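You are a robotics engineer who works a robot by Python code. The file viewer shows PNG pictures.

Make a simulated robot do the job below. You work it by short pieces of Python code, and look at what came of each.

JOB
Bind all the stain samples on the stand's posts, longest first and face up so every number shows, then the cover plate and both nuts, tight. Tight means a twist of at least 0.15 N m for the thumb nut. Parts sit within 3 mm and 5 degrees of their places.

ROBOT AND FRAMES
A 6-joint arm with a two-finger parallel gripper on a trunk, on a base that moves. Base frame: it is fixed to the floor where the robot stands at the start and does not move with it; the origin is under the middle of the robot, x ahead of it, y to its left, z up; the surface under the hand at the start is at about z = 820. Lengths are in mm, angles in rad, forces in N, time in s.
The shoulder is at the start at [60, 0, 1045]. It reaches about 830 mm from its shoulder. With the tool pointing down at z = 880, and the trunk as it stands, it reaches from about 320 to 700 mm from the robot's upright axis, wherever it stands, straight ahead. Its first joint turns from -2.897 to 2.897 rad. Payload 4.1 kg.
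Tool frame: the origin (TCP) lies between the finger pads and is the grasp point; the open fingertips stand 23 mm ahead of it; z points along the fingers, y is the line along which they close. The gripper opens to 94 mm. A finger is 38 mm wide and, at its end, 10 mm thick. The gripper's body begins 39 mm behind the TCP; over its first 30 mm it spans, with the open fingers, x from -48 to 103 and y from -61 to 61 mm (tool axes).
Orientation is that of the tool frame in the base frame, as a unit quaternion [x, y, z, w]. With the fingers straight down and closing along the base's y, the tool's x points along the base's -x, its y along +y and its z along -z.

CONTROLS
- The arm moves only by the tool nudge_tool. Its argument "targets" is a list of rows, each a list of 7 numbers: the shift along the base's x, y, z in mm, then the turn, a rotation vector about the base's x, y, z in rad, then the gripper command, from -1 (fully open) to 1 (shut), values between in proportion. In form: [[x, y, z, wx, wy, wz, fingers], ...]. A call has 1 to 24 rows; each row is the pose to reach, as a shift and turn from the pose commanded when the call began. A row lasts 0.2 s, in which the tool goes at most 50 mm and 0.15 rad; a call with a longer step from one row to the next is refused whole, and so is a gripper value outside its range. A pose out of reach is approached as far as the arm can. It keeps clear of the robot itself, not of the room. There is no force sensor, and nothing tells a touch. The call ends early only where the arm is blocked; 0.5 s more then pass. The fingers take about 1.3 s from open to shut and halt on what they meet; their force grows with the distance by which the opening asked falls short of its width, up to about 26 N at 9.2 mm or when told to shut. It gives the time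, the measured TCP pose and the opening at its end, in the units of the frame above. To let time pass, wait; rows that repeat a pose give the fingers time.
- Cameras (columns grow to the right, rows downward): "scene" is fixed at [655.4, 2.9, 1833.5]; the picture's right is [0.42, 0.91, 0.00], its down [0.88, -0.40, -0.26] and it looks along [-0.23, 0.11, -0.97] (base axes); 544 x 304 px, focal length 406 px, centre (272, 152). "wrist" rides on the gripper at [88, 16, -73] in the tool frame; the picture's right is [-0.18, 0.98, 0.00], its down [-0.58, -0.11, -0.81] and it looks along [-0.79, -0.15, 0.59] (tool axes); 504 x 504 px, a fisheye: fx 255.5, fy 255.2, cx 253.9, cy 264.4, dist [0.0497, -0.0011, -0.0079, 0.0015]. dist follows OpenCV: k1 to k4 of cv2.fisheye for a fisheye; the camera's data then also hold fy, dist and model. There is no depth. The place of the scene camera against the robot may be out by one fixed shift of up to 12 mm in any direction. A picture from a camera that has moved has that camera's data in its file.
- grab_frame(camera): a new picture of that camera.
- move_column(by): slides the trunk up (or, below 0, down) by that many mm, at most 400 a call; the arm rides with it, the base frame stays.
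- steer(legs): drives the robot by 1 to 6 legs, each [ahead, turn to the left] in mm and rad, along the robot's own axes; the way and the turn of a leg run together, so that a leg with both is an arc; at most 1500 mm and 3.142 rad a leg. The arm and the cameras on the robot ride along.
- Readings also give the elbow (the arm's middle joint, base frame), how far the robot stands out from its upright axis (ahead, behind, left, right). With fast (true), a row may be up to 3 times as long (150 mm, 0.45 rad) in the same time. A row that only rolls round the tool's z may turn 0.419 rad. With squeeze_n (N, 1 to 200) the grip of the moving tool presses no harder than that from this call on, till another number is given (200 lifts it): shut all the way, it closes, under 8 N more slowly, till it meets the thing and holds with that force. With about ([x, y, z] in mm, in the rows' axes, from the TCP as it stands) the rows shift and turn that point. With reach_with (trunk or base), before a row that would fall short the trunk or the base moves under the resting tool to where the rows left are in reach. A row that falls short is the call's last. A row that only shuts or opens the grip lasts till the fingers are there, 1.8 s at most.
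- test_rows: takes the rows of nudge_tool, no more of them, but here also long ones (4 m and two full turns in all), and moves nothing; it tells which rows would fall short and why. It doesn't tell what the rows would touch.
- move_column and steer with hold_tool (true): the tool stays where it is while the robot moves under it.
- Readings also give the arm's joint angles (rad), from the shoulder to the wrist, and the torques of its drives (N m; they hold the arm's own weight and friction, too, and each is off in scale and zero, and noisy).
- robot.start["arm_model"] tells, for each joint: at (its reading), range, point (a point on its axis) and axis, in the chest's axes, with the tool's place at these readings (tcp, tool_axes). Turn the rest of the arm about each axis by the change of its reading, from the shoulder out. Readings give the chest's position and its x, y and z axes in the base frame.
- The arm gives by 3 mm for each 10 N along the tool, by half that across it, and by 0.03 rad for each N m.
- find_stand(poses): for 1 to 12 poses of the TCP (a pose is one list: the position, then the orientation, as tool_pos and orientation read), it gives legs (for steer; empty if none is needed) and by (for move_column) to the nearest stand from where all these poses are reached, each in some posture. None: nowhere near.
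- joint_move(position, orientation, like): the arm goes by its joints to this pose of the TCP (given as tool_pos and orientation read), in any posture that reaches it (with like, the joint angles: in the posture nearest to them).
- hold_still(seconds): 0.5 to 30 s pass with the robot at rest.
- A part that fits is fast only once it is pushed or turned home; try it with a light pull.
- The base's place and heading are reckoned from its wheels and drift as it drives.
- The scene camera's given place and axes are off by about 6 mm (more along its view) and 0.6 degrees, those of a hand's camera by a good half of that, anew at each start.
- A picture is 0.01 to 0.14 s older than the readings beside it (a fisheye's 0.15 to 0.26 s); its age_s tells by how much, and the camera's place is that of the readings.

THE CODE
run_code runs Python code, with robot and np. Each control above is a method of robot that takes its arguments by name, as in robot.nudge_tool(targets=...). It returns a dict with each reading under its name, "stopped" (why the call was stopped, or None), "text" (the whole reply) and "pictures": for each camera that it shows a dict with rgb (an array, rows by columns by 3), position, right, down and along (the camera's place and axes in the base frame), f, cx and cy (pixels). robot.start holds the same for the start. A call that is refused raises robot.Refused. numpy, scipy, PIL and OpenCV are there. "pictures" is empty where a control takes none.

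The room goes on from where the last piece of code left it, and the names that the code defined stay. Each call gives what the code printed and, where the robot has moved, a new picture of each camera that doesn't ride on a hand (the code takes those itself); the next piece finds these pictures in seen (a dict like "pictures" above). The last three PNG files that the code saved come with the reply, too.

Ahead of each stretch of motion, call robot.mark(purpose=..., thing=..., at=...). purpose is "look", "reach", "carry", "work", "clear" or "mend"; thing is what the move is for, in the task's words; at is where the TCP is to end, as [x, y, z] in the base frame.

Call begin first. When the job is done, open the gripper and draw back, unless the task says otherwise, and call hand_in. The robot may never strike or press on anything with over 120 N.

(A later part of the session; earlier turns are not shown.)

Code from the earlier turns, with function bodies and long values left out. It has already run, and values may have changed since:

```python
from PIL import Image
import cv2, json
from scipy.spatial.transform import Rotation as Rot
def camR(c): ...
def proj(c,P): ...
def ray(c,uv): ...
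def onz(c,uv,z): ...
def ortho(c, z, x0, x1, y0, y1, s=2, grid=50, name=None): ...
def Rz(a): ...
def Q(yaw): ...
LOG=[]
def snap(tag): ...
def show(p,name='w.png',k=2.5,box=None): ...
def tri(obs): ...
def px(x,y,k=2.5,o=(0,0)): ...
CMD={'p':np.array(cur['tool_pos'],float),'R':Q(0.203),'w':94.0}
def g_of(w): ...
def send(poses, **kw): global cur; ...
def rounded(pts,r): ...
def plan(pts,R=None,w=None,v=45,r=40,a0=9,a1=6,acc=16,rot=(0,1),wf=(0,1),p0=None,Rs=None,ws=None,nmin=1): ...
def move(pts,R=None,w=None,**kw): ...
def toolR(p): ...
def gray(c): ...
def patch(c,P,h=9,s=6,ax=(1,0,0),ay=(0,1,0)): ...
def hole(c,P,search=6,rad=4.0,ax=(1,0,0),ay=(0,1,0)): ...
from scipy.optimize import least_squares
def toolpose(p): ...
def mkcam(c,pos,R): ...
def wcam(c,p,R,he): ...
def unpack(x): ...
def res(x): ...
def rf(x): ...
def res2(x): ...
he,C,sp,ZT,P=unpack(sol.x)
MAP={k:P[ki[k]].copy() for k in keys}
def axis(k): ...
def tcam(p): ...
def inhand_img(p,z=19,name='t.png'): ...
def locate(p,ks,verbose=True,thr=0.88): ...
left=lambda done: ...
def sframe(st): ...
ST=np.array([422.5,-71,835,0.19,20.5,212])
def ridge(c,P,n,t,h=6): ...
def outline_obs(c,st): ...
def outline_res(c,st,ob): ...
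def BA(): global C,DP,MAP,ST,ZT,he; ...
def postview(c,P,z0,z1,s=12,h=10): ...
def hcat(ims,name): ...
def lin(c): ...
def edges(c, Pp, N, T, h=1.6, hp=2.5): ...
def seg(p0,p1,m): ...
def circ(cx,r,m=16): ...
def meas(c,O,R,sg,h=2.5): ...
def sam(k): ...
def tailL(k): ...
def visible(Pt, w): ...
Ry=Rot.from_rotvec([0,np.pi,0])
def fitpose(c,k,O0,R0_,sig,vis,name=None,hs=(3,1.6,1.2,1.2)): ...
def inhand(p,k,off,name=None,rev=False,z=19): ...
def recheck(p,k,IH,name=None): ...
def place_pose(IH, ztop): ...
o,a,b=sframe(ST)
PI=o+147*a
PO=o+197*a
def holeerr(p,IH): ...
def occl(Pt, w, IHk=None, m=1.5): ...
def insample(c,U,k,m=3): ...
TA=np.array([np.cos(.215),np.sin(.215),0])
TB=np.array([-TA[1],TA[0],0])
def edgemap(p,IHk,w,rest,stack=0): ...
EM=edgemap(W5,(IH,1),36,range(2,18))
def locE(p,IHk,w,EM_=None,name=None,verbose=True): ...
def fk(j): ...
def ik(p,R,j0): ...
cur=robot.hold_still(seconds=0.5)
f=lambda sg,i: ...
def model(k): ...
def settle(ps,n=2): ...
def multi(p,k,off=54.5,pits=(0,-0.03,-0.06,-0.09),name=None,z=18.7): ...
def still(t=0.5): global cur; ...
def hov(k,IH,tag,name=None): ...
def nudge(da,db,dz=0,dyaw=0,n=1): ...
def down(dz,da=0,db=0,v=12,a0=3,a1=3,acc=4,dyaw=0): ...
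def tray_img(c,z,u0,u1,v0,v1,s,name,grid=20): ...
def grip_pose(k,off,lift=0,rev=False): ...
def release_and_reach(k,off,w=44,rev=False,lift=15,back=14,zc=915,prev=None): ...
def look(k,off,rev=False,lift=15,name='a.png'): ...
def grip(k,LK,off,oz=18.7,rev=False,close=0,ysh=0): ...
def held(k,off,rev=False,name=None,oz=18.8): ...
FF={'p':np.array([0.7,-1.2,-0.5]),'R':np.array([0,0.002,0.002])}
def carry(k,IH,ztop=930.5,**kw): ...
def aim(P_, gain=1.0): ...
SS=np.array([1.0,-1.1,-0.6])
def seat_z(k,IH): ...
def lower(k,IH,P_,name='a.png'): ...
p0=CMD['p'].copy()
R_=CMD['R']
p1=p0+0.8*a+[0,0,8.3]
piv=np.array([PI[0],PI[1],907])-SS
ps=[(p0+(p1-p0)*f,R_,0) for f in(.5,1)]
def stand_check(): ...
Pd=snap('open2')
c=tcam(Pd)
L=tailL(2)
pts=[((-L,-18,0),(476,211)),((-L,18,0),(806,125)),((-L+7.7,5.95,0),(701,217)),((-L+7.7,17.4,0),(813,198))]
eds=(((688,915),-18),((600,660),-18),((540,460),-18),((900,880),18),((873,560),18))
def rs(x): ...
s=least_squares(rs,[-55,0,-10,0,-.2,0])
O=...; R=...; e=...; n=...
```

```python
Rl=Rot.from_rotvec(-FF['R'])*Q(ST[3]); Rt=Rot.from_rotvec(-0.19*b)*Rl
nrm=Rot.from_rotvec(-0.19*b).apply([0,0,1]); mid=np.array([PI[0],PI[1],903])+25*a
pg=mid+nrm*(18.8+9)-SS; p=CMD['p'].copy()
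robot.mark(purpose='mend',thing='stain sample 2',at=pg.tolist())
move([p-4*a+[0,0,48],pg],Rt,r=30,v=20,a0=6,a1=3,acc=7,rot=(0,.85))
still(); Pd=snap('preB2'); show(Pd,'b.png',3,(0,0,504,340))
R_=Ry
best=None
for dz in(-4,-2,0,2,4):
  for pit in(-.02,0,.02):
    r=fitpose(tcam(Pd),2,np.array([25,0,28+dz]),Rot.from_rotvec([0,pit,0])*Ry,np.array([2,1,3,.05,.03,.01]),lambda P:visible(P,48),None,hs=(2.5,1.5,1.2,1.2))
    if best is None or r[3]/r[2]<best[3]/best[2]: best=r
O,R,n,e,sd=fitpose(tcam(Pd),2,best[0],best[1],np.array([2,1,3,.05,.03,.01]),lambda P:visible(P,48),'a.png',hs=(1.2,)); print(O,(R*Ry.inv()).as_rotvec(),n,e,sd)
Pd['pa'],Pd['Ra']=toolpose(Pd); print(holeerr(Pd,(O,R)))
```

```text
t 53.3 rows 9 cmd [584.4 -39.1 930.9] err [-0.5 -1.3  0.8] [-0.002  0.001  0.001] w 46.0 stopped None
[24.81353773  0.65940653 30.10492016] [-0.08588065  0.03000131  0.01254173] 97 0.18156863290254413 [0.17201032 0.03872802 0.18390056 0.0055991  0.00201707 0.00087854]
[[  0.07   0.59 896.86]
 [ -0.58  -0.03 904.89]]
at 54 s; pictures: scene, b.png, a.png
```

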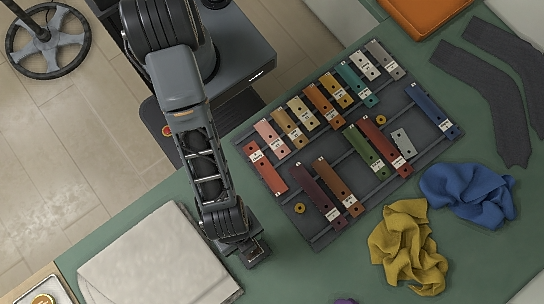

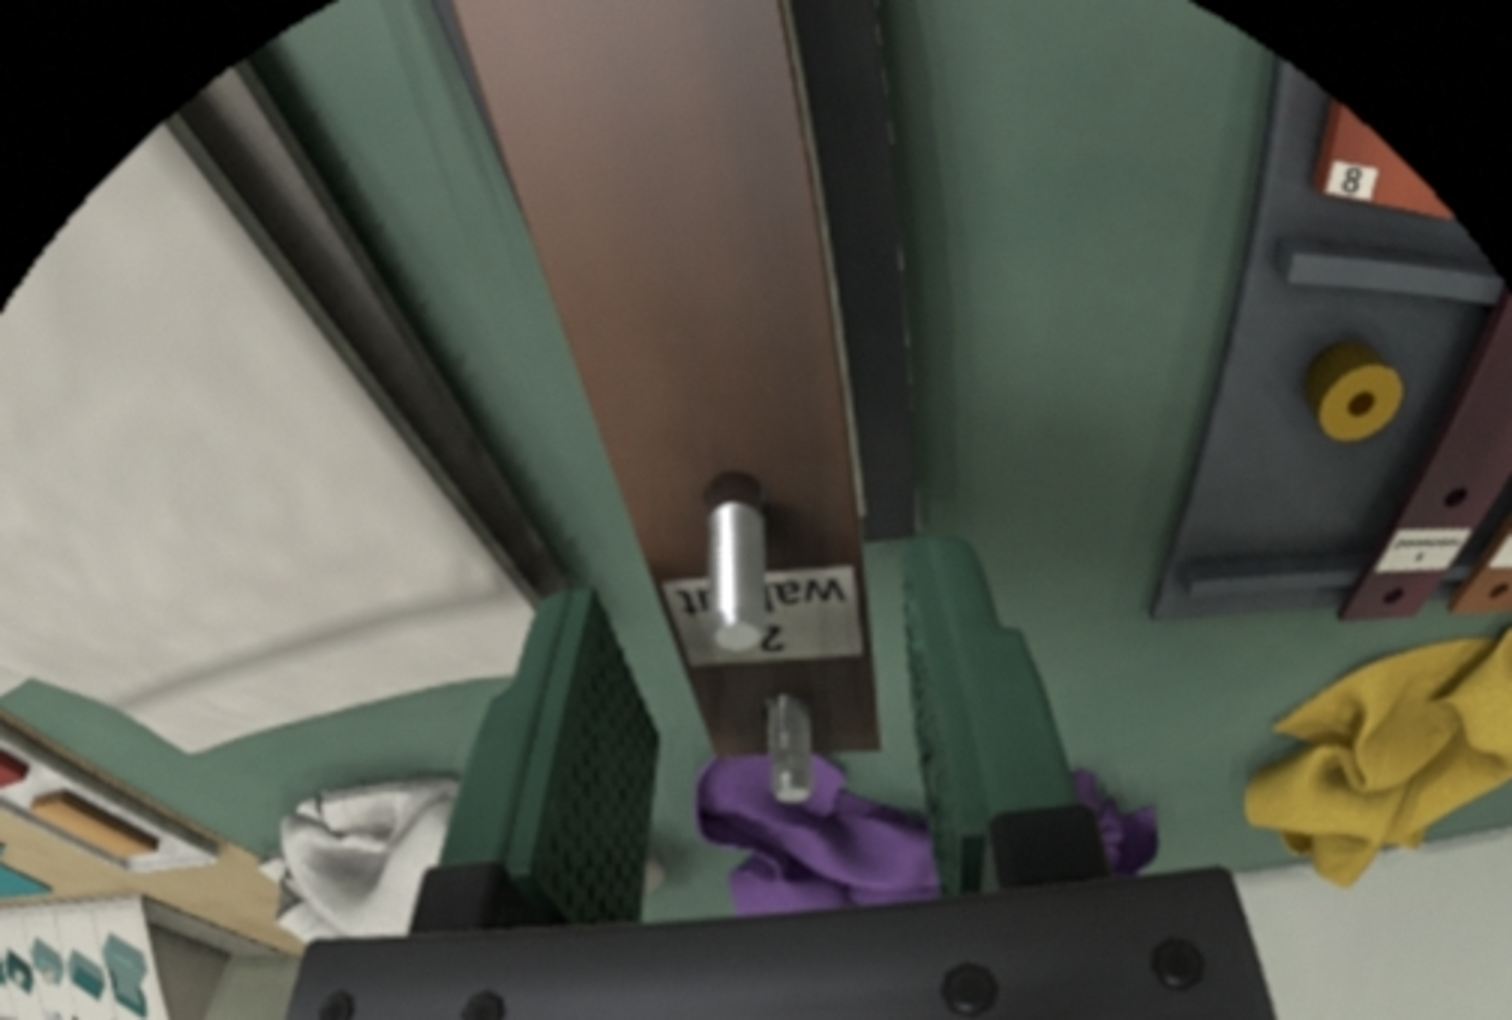

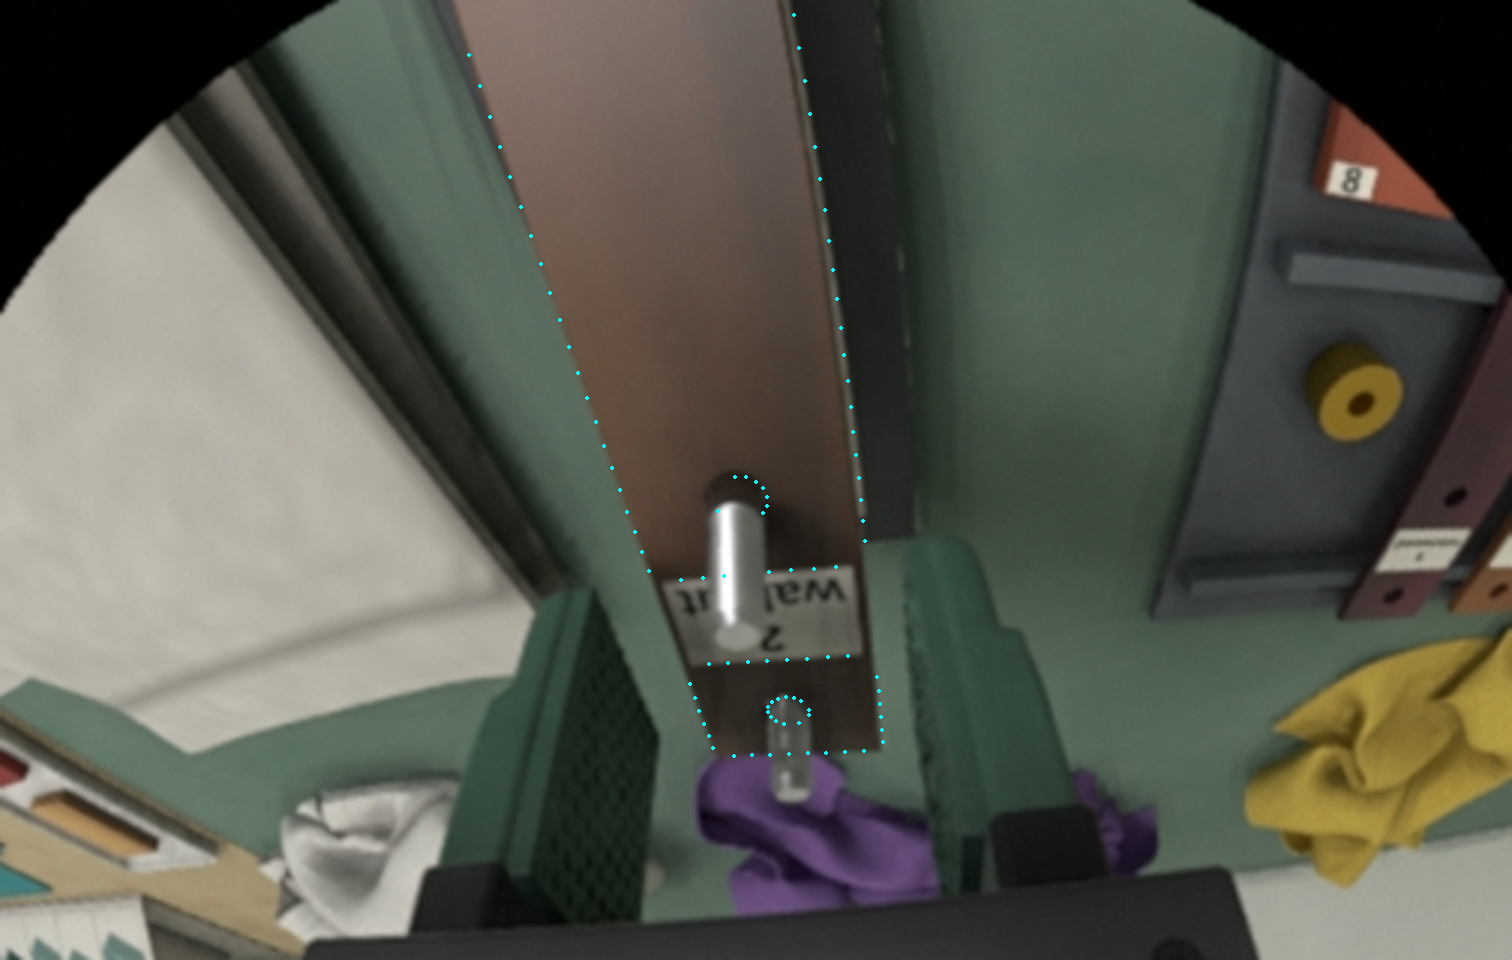

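```python
Pd['cam']=wcam(Pd,Pd['pa'],Pd['Ra'],he)
hcat([postview(Pd['cam'],PI,885,930,24,8),postview(Pd['cam'],PO,885,930,24,8)],'a.png')
show(Pd,'b.png',10,(210,145,305,275))
```

```text
at 54 s; pictures: a.png, b.png
```

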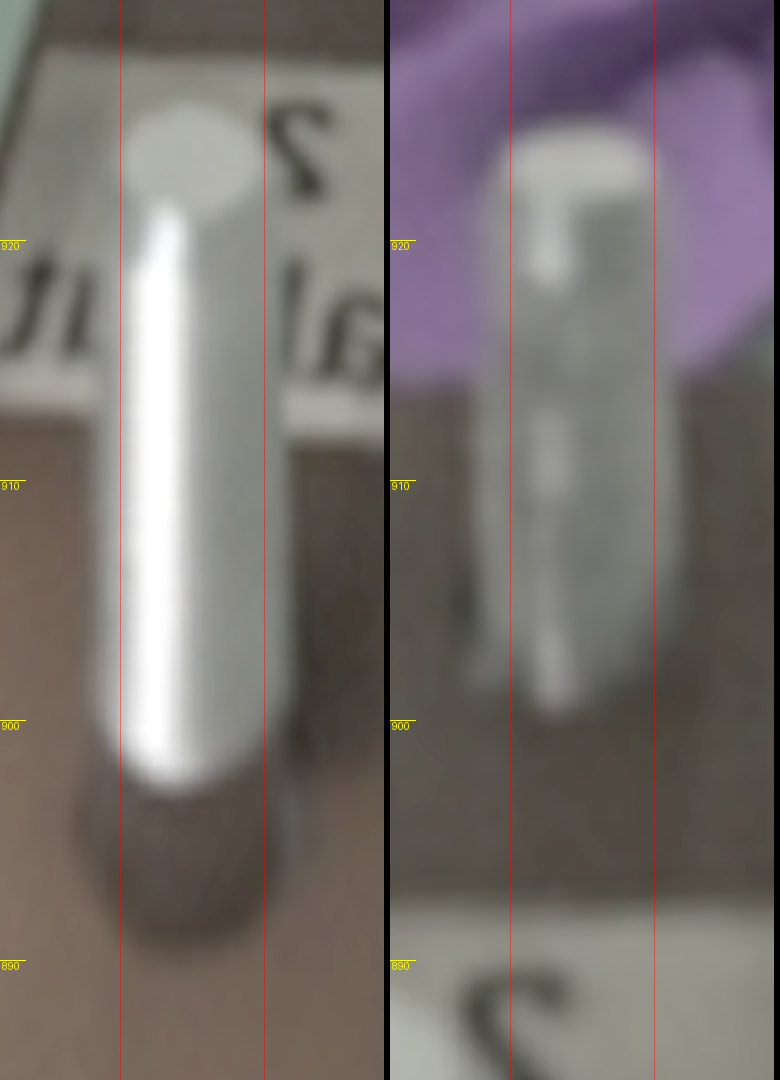

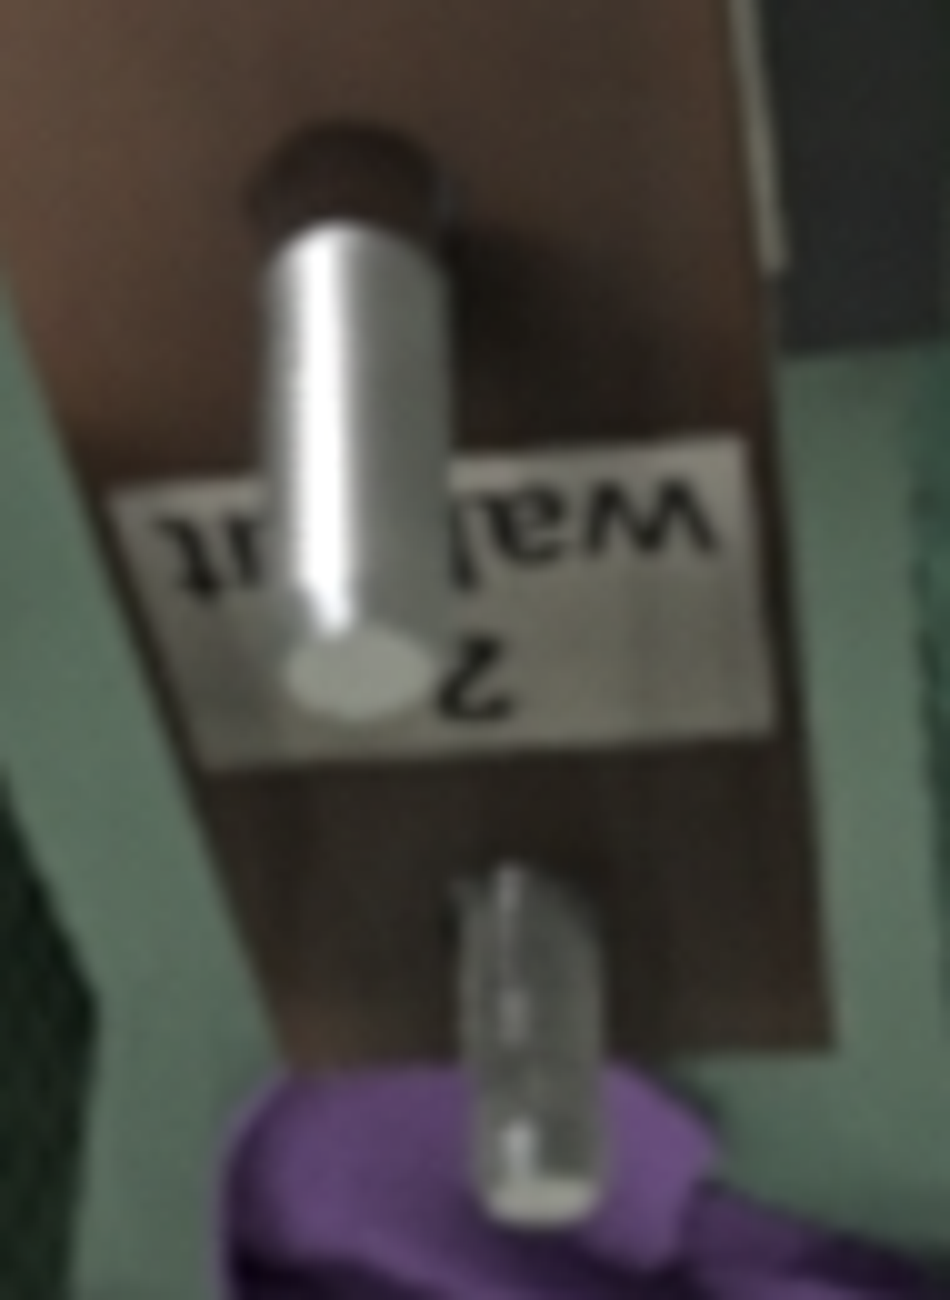

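```python
Rm=Rot.from_rotvec([0,0.022,0.004])*Ry
def grip(k,LK,off,oz=18.7,rev=False,close=0,ysh=0,purpose='reach'):
    O,R,R_=LK; rv=(R*R_.inv()).as_rotvec(); rv[0]=0; rv[1]*=0.8; dR=Rot.from_rotvec(rv)
    Od=np.array([off if rev else -off,0.2+ysh,oz]); dp=O-dR.apply(Od)
    pg=CMD['p']+CMD['R'].apply(dp); Rg=CMD['R']*dR; h=dp[2]; up=CMD['R'].apply([0,0,-1])
    robot.mark(purpose=purpose,thing='stain sample %d'%k if k<17 else 'cover plate',at=pg.tolist())
    ps=[(pg+up*h*f,Rg,CMD['w']) for f in(0.62,0.2,0)]
    send(ps+[(pg,Rg,close)])
grip(2,(np.array([24.8,0.3,30.3]),Rm,Ry),-25,oz=18.2,purpose='mend')
IH=held(2,-25,name='a.png',oz=18.2); print(cur['joint torques'])
t=dict(LOG[-1]); t['pa'],t['Ra']=toolpose(t); print(holeerr(t,IH))
```

```text
t 55.9 rows 4 cmd [587.3 -38.6 918.7] err [ 1.2 -0.6  0.7] [-0.    -0.001  0.001] w 35.0 stopped None
held 2 [25.77  0.51 17.74] [-0.0634  0.0172  0.0076] n 82 res 0.22
[-0.89, -14.68, 0.44, -7.19, 0.16, -0.1, 0.08]
[[  0.6    0.74 897.29]
 [ -0.03   0.12 905.14]]
at 56 s; pictures: scene, a.png
```

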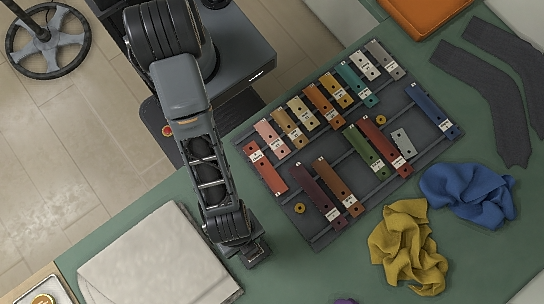

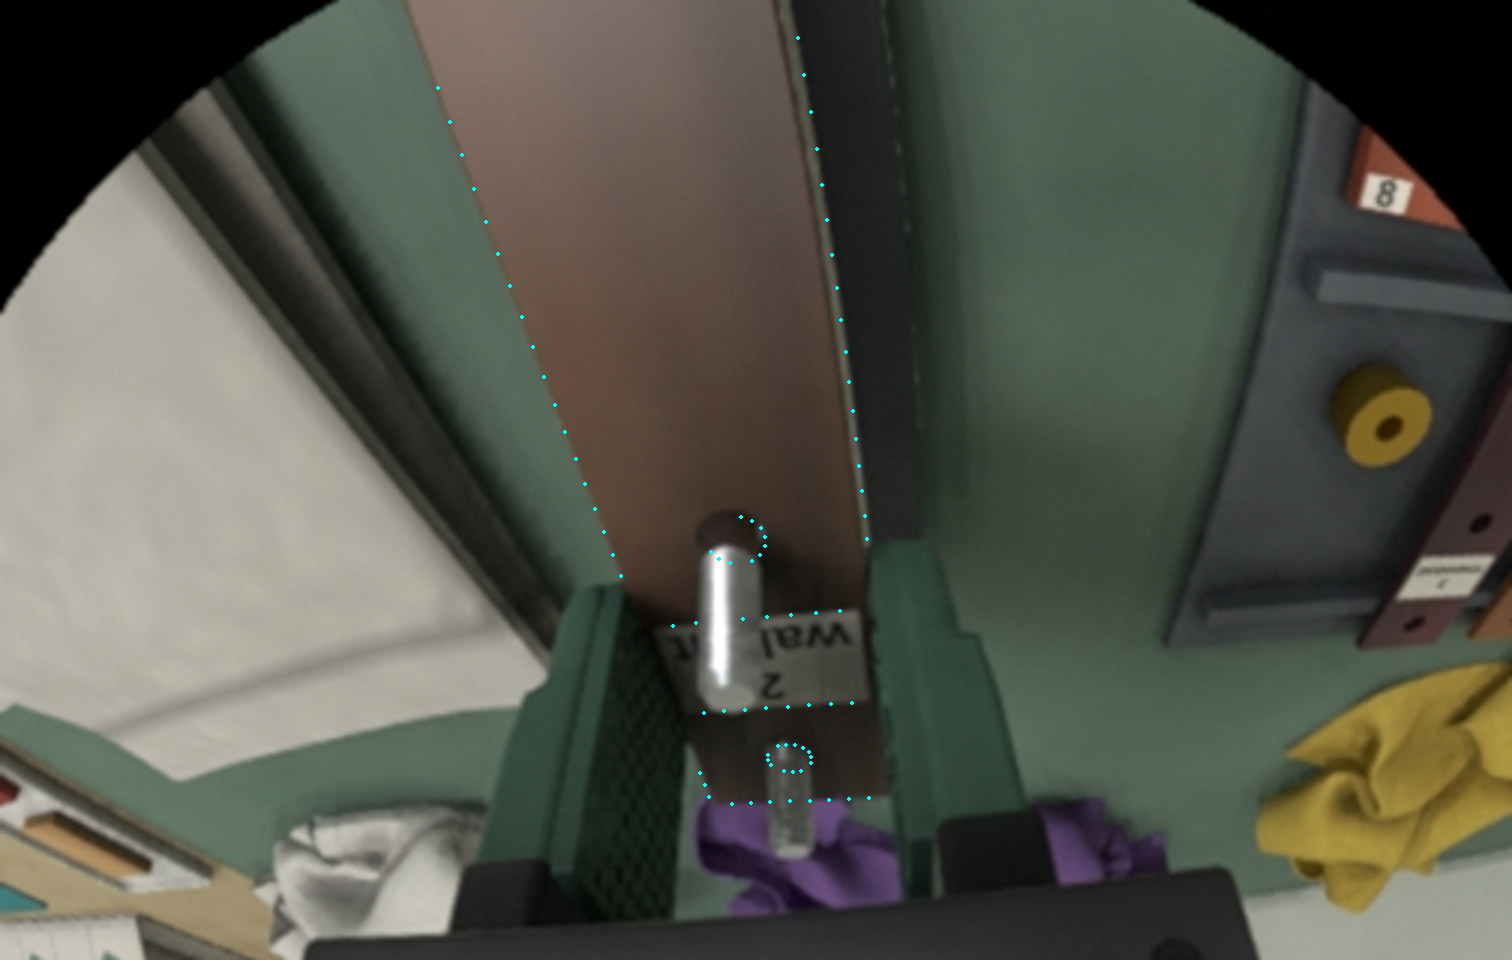

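```python
p=LOG[-1]; c=tcam(p); O,R=IH
for sg,i in((seg((-40,18),(-10,18),8),1),(seg((-40,-18),(-10,-18),8),1)): print(meas(c,O,R,sg,1.0)[:,i].round(2))
# right edge read by hand: dark line left of the white outline
eds=(((773,10),18),((800,160),18),((827,320),18),((852,480),18),((410,10),-18),((470,170),-18),((545,375),-18),((610,545),-18))
pts=[((14.7,-16.3,0),(654,628)),((14.7,16.3,0),(860,609)),((35.5,-16.3,0),(686,714)),((35.5,16.3,0),(869,701)),((64,-18,0),(709,804))]
def rs(x):
    R=Rot.from_rotvec(x[3:])*Ry; r=[(proj(c,x[:3]+R.apply(P))-px(*u,3)) for P,u in pts]
    for u,y in eds:
        d=ray(c,px(*u,3)); nz=R.apply([0,0,1]); q=R.inv().apply(c['position']+d*((x[:3]-c['position'])@nz)/(d@nz)-x[:3]); r.append([(q[1]-y)*2])
    return np.concatenate(r+[[x[3]/0.1]])
s=least_squares(rs,[25,0,18,0,0,0]); print(s.x.round(3),s.fun.round(1)); IH=(s.x[:3],Rot.from_rotvec(s.x[3:])*Ry); print(holeerr(t,IH))
```

```text
[18.03 18.12 17.91 18.22 18.03 18.17 17.98 18.17]
[-18.35 -18.24 -18.21 -18.16 -18.17 -18.11 -18.05 -18.  ]
[23.89  -0.47  20.478 -0.073 -0.004 -0.002] [-0.3 -0.1 -1.2 -0.  -0.  -0.2 -0.4  0.   1.6  0.3 -0.2 -0.5 -0.4  0.1 -0.2  0.4  0.1 -0.  -0.7]
[[  2.92  -0.26 894.92]
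 [  2.13  -0.43 903.81]]
at 56 s; pictures: none, as the robot has not moved
```

```python
p0=CMD['p'].copy(); R_=CMD['R']; piv=p0+R_.apply([0.6,0.2,18.2]); ps=[]
for t_ in(.04,.1,.15,.168):
    r=Rot.from_rotvec(b*t_); ps.append((piv+r.apply(p0-piv),r*R_,0))
p1,R1,_=ps[-1]; tg=PI+25.6*a-0.2*b-SS; print(p1,tg,(R1*Q(ST[3]).inv()).as_rotvec())
tg[:2]=0.5*(tg[:2]+p1[:2]); tg[2]=886.5
ps+=plan([tg],v=9,a0=4,a1=3,acc=3,p0=p1,Rs=R1,ws=0)
robot.mark(purpose='carry',thing='stain sample 2',at=tg.tolist())
send(ps); still(); Pd=snap('low2'); print(cur['tool_pos'],cur['joint torques']); show(Pd,'a.png',3,(0,0,504,340))
```

```text
[590.25433798 -37.9950826  918.86120231] [590.19216815 -38.2037151  836.69203876] [ 0.00089212 -0.00631017 -0.00600653]
t 58.3 rows 10 cmd [590.2 -38.1 886.5] err [ 1.7 -0.2 -0.5] [0.002 0.001 0.002] w 35.0 stopped None
[591.8, -38.4, 886.1] [-0.34, -16.55, 0.42, -6.96, 0.0, 0.06, 0.07]
at 59 s; pictures: scene, a.png
```

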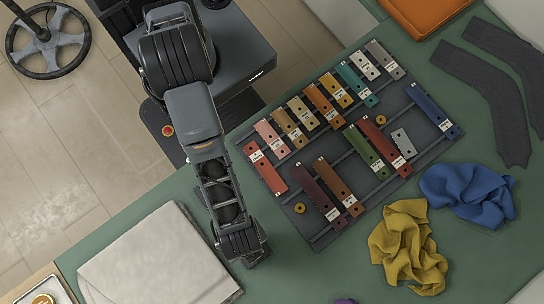

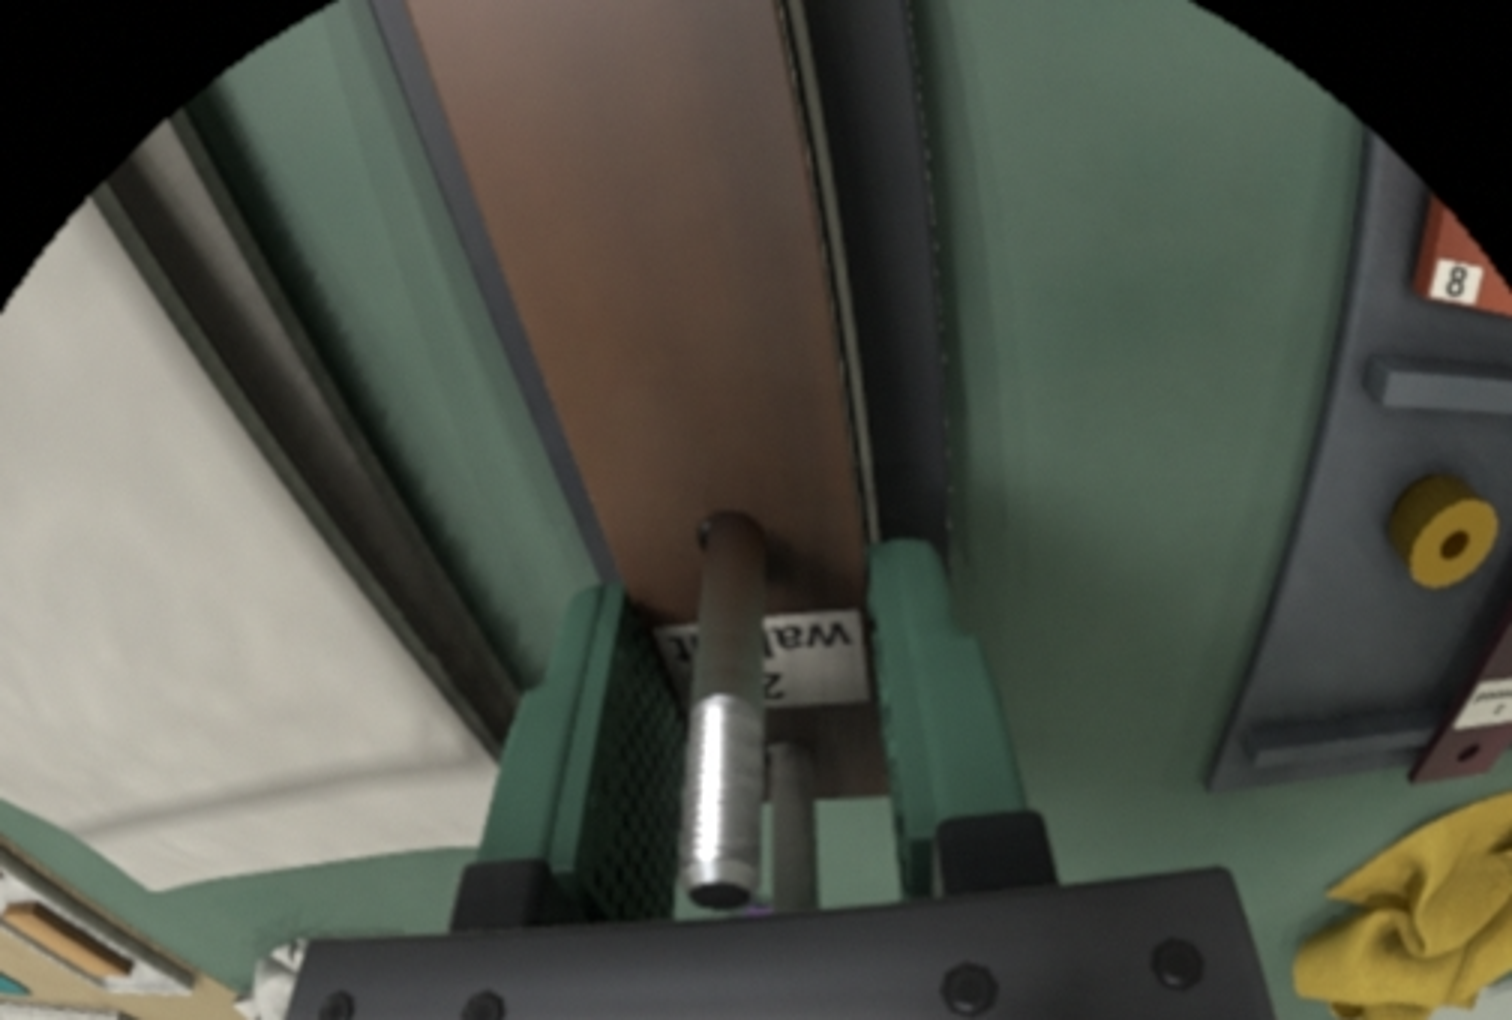

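```python
robot.mark(purpose='clear',thing='stain sample 2',at=CMD['p'].tolist())
send([(CMD['p'].copy(),CMD['R'],44)]); still(); Pd=snap('rel2')
def onstack(p,k,name='a.png'):
    p0,R_=toolpose(p); Ow=np.array([PI[0],PI[1],ST[2]+4*k]); Ot=R_.inv().apply(Ow-p0); Rr=R_.inv()*Rz(ST[3])
    O,R,n,e,sd=fitpose(tcam(p),k,Ot,Rr,np.array([2,1.5,2,.01,.02,.01]),lambda P:visible(P,p['gw']+2),name,hs=(2.5,1.5,1.2,1.2))
    t=dict(p); t['pa'],t['Ra']=p0,R_; print('on stack',k,holeerr(t,(O,R)).tolist(),'want',round(Ow[2],1),'n',n,'res %.2f'%e)
onstack(Pd,2)
```

```text
t 59.5 rows 1 cmd [590.2 -38.1 886.5] err [ 1.6 -0.3 -0.5] [0.002 0.001 0.002] w 43.8 stopped None
on stack 2 [[-2.01, 1.05, 848.31], [-2.03, 0.44, 846.94]] want 844.1 n 84 res 0.28
at 60 s; pictures: scene, a.png
```

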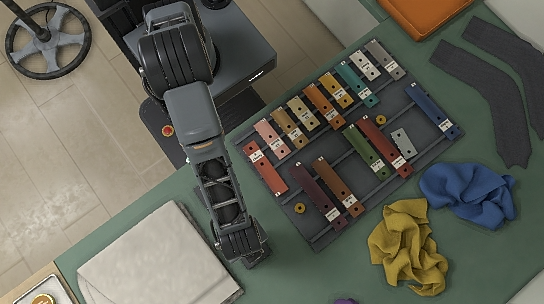

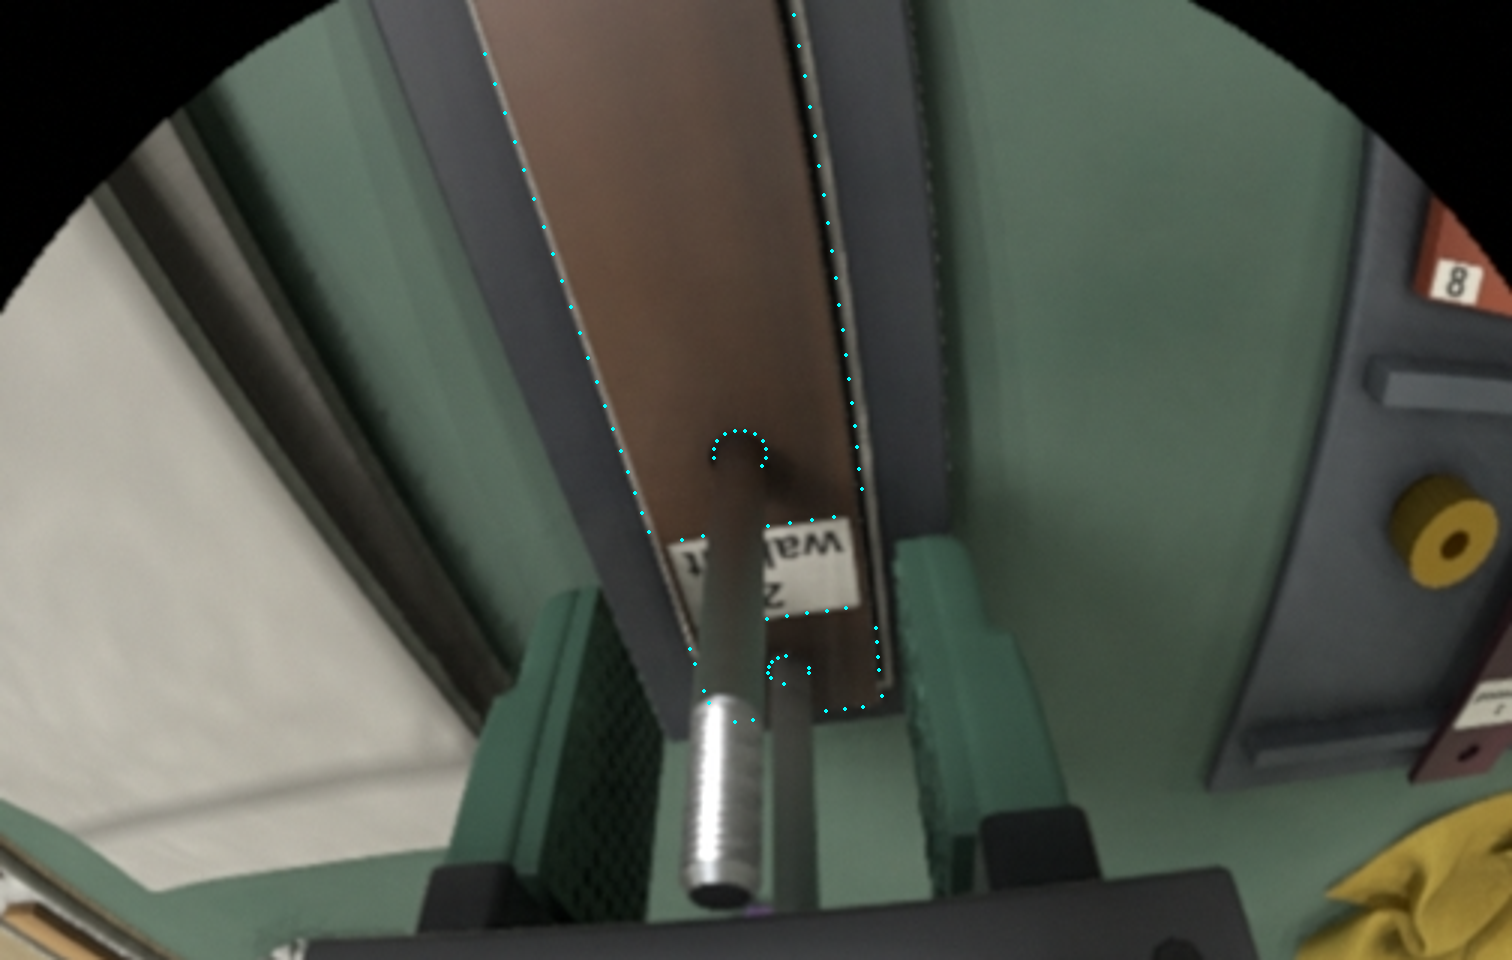

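```python
pk=PI+25*a-0.2*b-SS; pk[2]=950.5
robot.mark(purpose='clear',thing='stain sample 2',at=pk.tolist())
move([pk],Rl,44,v=30,a0=8,a1=4,acc=12); still(); KF=snap('key'); show(KF,'a.png',3,(0,0,504,340)); show(KF,'b.png',12,(220,150,300,260))
p0,R_=toolpose(KF); c=wcam(KF,p0,R_,he); print(p0-CMD['p'],proj(c,[[*PI[:2],922.2],[*PO[:2],922.2]]))
```

```text
t 61.5 rows 5 cmd [589.6 -38.3 950.5] err [-0.   0.  -0.9] [ 0.003 -0.004 -0.002] w 43.8 stopped None
[ 0.70143631  0.33661907 -0.38627927] [[241.44088093 168.88232714]
 [260.25760911 240.83797018]]
at 62 s; pictures: scene, a.png, b.png
```

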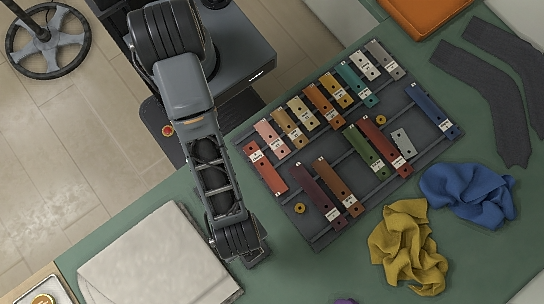

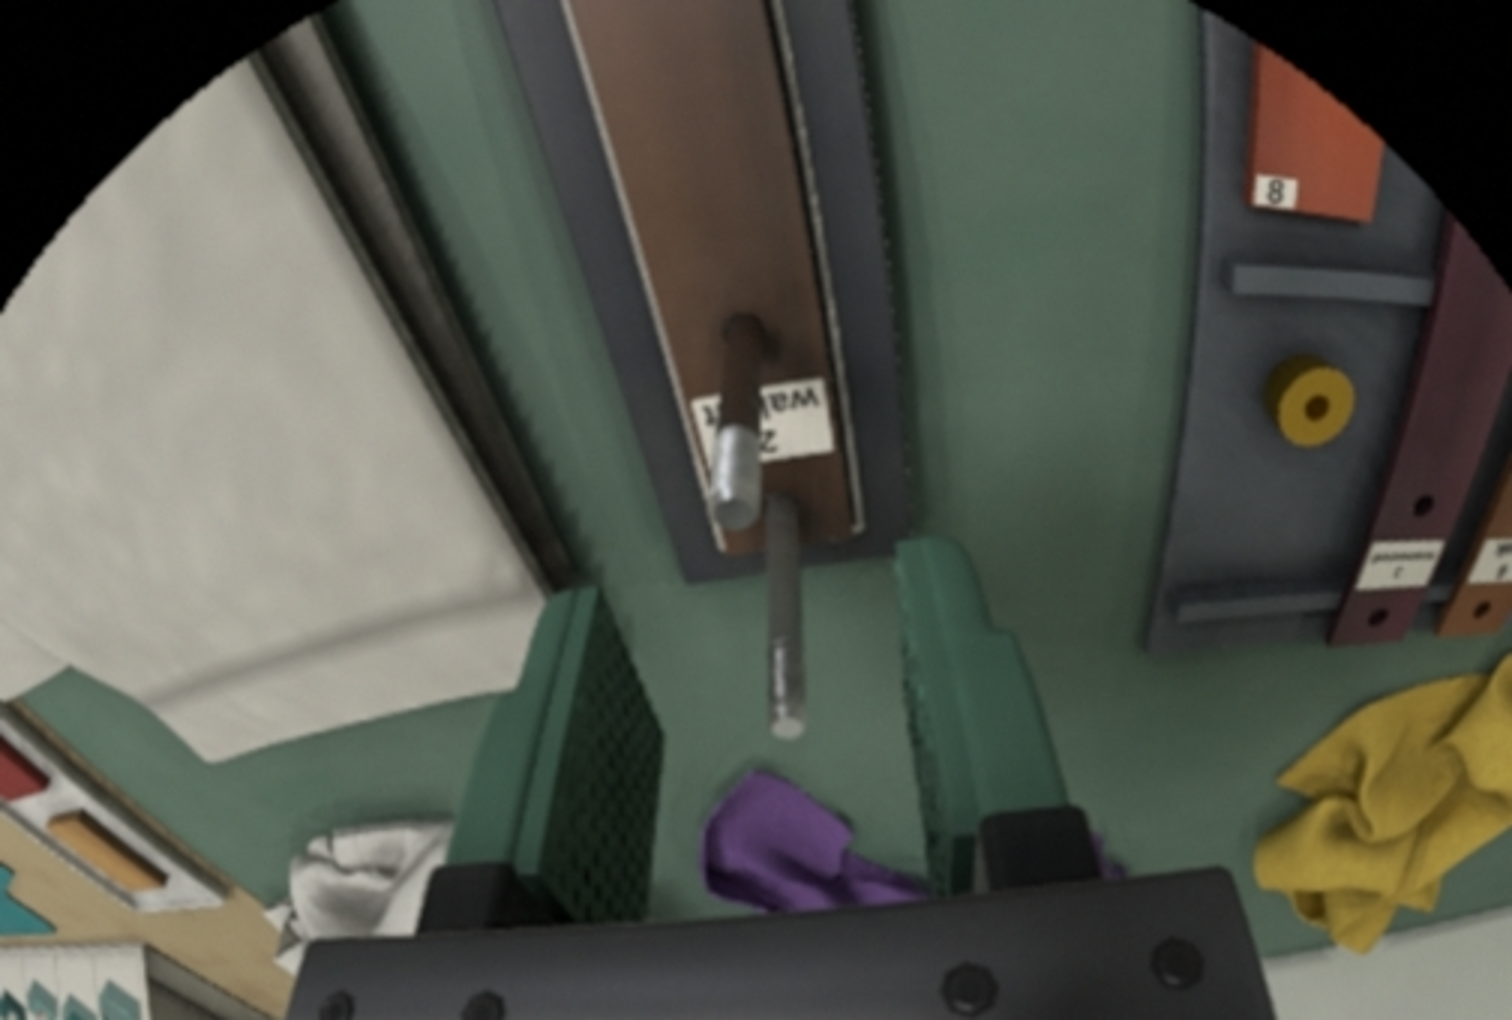

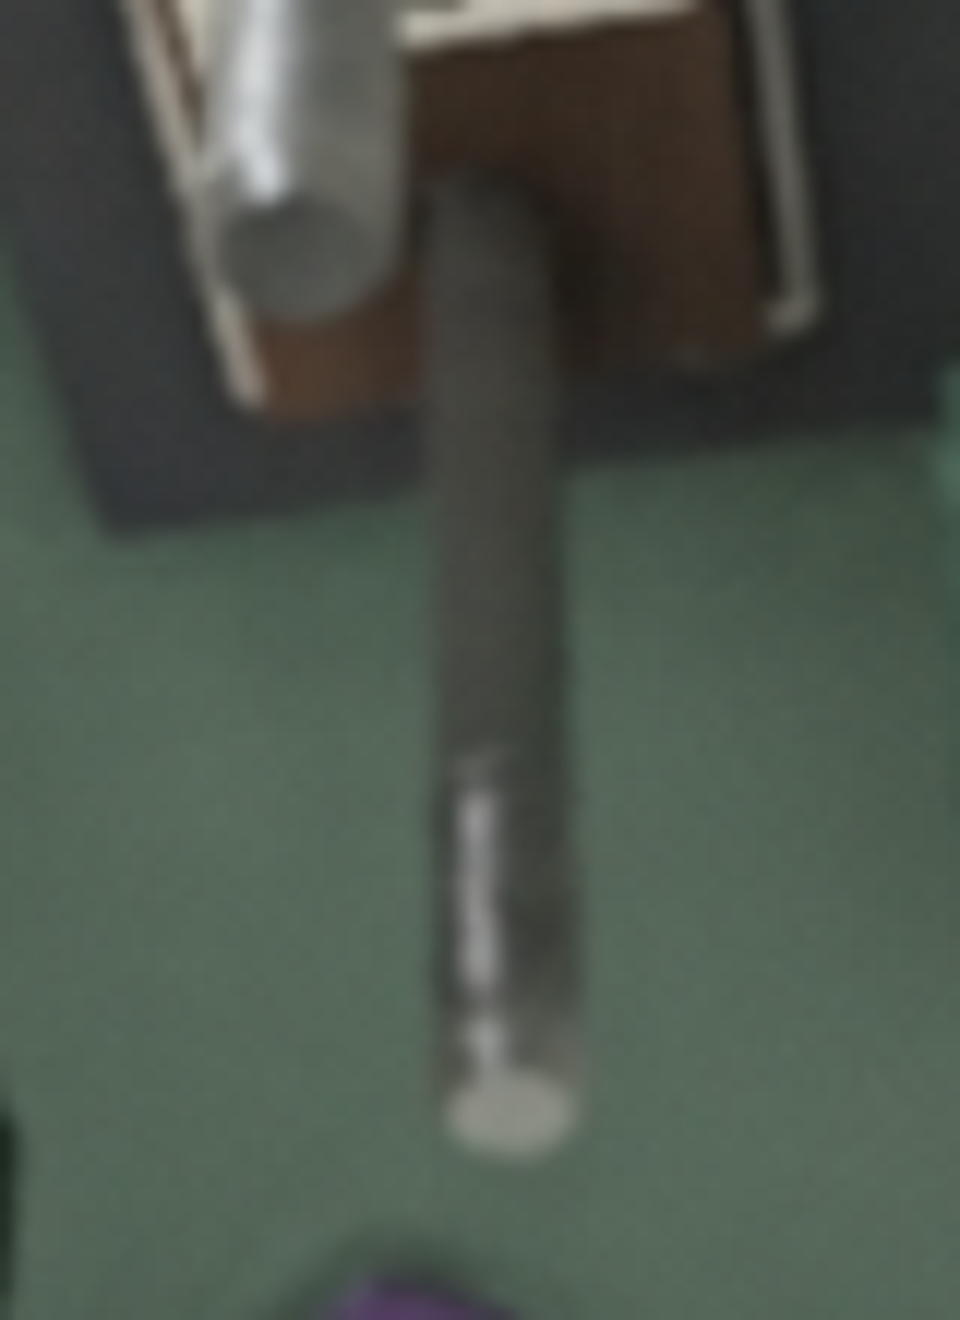

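```python
tips=np.array([px(301,263,12,(220,150)),px(511,1113,12,(220,150))])
locate(KF,left([1,2])); print([k for k,u in KF['obs']]); ZP=922.2
print('tips on z',[(np.round((q-P0_)@a,2),np.round((q-P0_)@b,2)) for q,P0_ in zip(onz(KF['cam'],tips,ZP),(PI,PO))])
p0,R_=toolpose(KF); U=np.array([u for k,u in KF['obs']]); PP=np.array([MAP[k] for k,u in KF['obs']])
cam=lambda x: wcam(KF,p0+x[:3],Rot.from_rotvec(x[3:6])*R_,he)
def rs(x):
    T=np.array([[*PI[:2],x[6]],[*PO[:2],x[6]]])
    return np.r_[((proj(cam(x),PP)-U)/0.2).ravel(),((proj(cam(x),T)-tips)/0.1).ravel(),x[:3]/1.2,x[3:6]/np.array([.002,.002,.004]),(x[6]-922.2)/0.5]
s=least_squares(rs,np.r_[np.zeros(6),922.2],x_scale='jac'); print(s.x.round(4),s.fun.round(1)); x=s.x; ZP=x[6]
KF['pa'],KF['Ra'],KF['cam']=p0+x[:3],Rot.from_rotvec(x[3:6])*R_,cam(x); print(KF['pa']-CMD['p'],(KF['Ra']*CMD['R'].inv()).as_rotvec())
def edgemap(p,IHk,w,rest,thr=5.0):
    c=p['cam']; g=cv2.GaussianBlur(lin(c),(0,0),0.8)
    gx=cv2.Sobel(g,cv2.CV_32F,1,0)/8; gy=cv2.Sobel(g,cv2.CV_32F,0,1)/8
    ch=np.argmax(gx**2+gy**2,-1)[...,None]; gx=np.take_along_axis(gx,ch,-1)[...,0]; gy=np.take_along_axis(gy,ch,-1)[...,0]
    E=cv2.Canny((gx*20).astype(np.int16),(gy*20).astype(np.int16),60,90,L2gradient=True)
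    v,u=np.nonzero(E); U=np.stack([u,v],1).astype(float); n=np.stack([gx[v,u],gy[v,u]],1); n/=np.linalg.norm(n,axis=1,keepdims=True)
    ok=(np.hypot(*(U-(253.9,264.4)).T)<262)&(u>5)&(u<498)&(v>4)&(ray(c,U)[:,2]<-0.27); U,n=U[ok],n[ok]
    z=np.full(len(U),828.); dz=np.full(len(U),20.)
    q=onz(c,U,828); ut,vt=q@TA,q@TB
    tray=(vt>-52)&(ut>325)&(ut<695); z[tray]=830; dz[tray]=4
    nb=np.linalg.norm((onz(c,U,839)-MAP[('nB',0)])[:,:2],axis=1)<14.5; z[nb]=MAP[('nB',0)][2]; dz[nb]=1.5
    q=onz(c,U,ST[2])-o; us,vs=q@a,q@b
    cl=(vs<-45)&(us<280); z[cl]=845; dz[cl]=15
    sd=(us>-15)&(us<228)&(np.abs(vs)<35.5); z[sd]=ST[2]; dz[sd]=0.7
    Pw=onz(c,U,z); ok=~occl(p['Ra'].inv().apply(Pw-p['pa']),w,IHk)
    for k in rest: ok&=~insample(c,U,k)
    ok&=~(sd&(np.abs(vs)<26))&~((vs>35.5)&(vs<55)&(us<240))
    U,n,z,dz,Pw=U[ok],n[ok],z[ok],dz[ok],Pw[ok]
    T=onz(c,U+0.2*np.stack([-n[:,1],n[:,0]],1),z)-Pw; T/=np.linalg.norm(T,axis=1,keepdims=True); N=np.stack([T[:,1],-T[:,0],0*z],1)
    for it in range(2):
        U,n_,st=edges(c,Pw,N,T,0,2.5); Pw=onz(c,U,z)
    U2,_,st=edges(c,Pw,N,T,0,2.5); ok=(st>thr)&(np.linalg.norm(U2-U,axis=1)<0.08)
    return dict(P=Pw[ok],N=N[ok],T=T[ok],dP=(onz(c,U,z+dz)-Pw)[ok],st=st[ok])
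EMA=EM; IH0=(np.array([25,0.2,18.8]),Ry)
EM=edgemap(KF,(IH0,3),44,range(3,18)); print(len(EM['P']))
t=locE(dict(KF),(IH0,3),44,name='b.png')
SS=np.array([1.0,-0.9,-0.6])
def reach(k,off,w=44,rev=False,lift=15):
    p=CMD['p'].copy(); pg,Rg=grip_pose(k,off,lift,rev); pg=pg-[0,0.3,0]
    robot.mark(purpose='reach',thing='stain sample %d'%k if k<17 else 'cover plate',at=pg.tolist())
    d=pg-p; d[2]=0; d/=np.linalg.norm(d); p1=p+45*d+[0,0,3]; p2=pg+[0,0,45]
    move([p1,p2,pg],Rg,w,r=[30,36],a0=10,a1=4,acc=15,v=48,rot=(.1,.85))
reach(3,-25); LK=look(3,-25)
```

```text
locate key 4 pts rms 0.05 px d [-0.0667 -1.1501 -0.8615 -0.0011 -0.0002 -0.0005] act-cmd [ 0.63 -0.81 -1.25] [ 0.0013 -0.0046 -0.0029]
[('nB', 0), (3, 0), (3, 1), (6, 1)]
tips on z [(np.float64(0.79), np.float64(0.1)), (np.float64(0.19), np.float64(-0.17))]
[ -1.0477  -1.2263  -0.4211  -0.0024  -0.0061  -0.0006 922.3212] [-0.2  1.4 -0.6  0.5 -0.6 -0.3 -1.   0.3 -2.8 -1.1  3.9  0.8 -0.9 -1.  -0.4 -1.2 -3.1 -0.2  0.2]
[-0.34628237 -0.88967573 -0.80735808] [ 0.00000185 -0.01054457 -0.00303843]
3931
locE 3841 med 0.00 px d [-1.0472 -1.2263 -0.4225 -0.0024 -0.0061 -0.0006] act-cmd [-0.35 -0.89 -0.81] [ 0.     -0.0105 -0.003 ]
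t 64.2 rows 9 cmd [619.3 177.3 871.8] err [1.9 0.5 2.4] [ 0.    -0.004  0.001] w 43.8 stopped None
seen 3 [26.06  1.78 35.6 ] [-0.0011  0.0073 -0.0012] n 107 res 0.16 expected [26.4  1.3 36.6] [ 0.      0.0038 -0.0007]
at 65 s; pictures: scene, b.png, a.png
```

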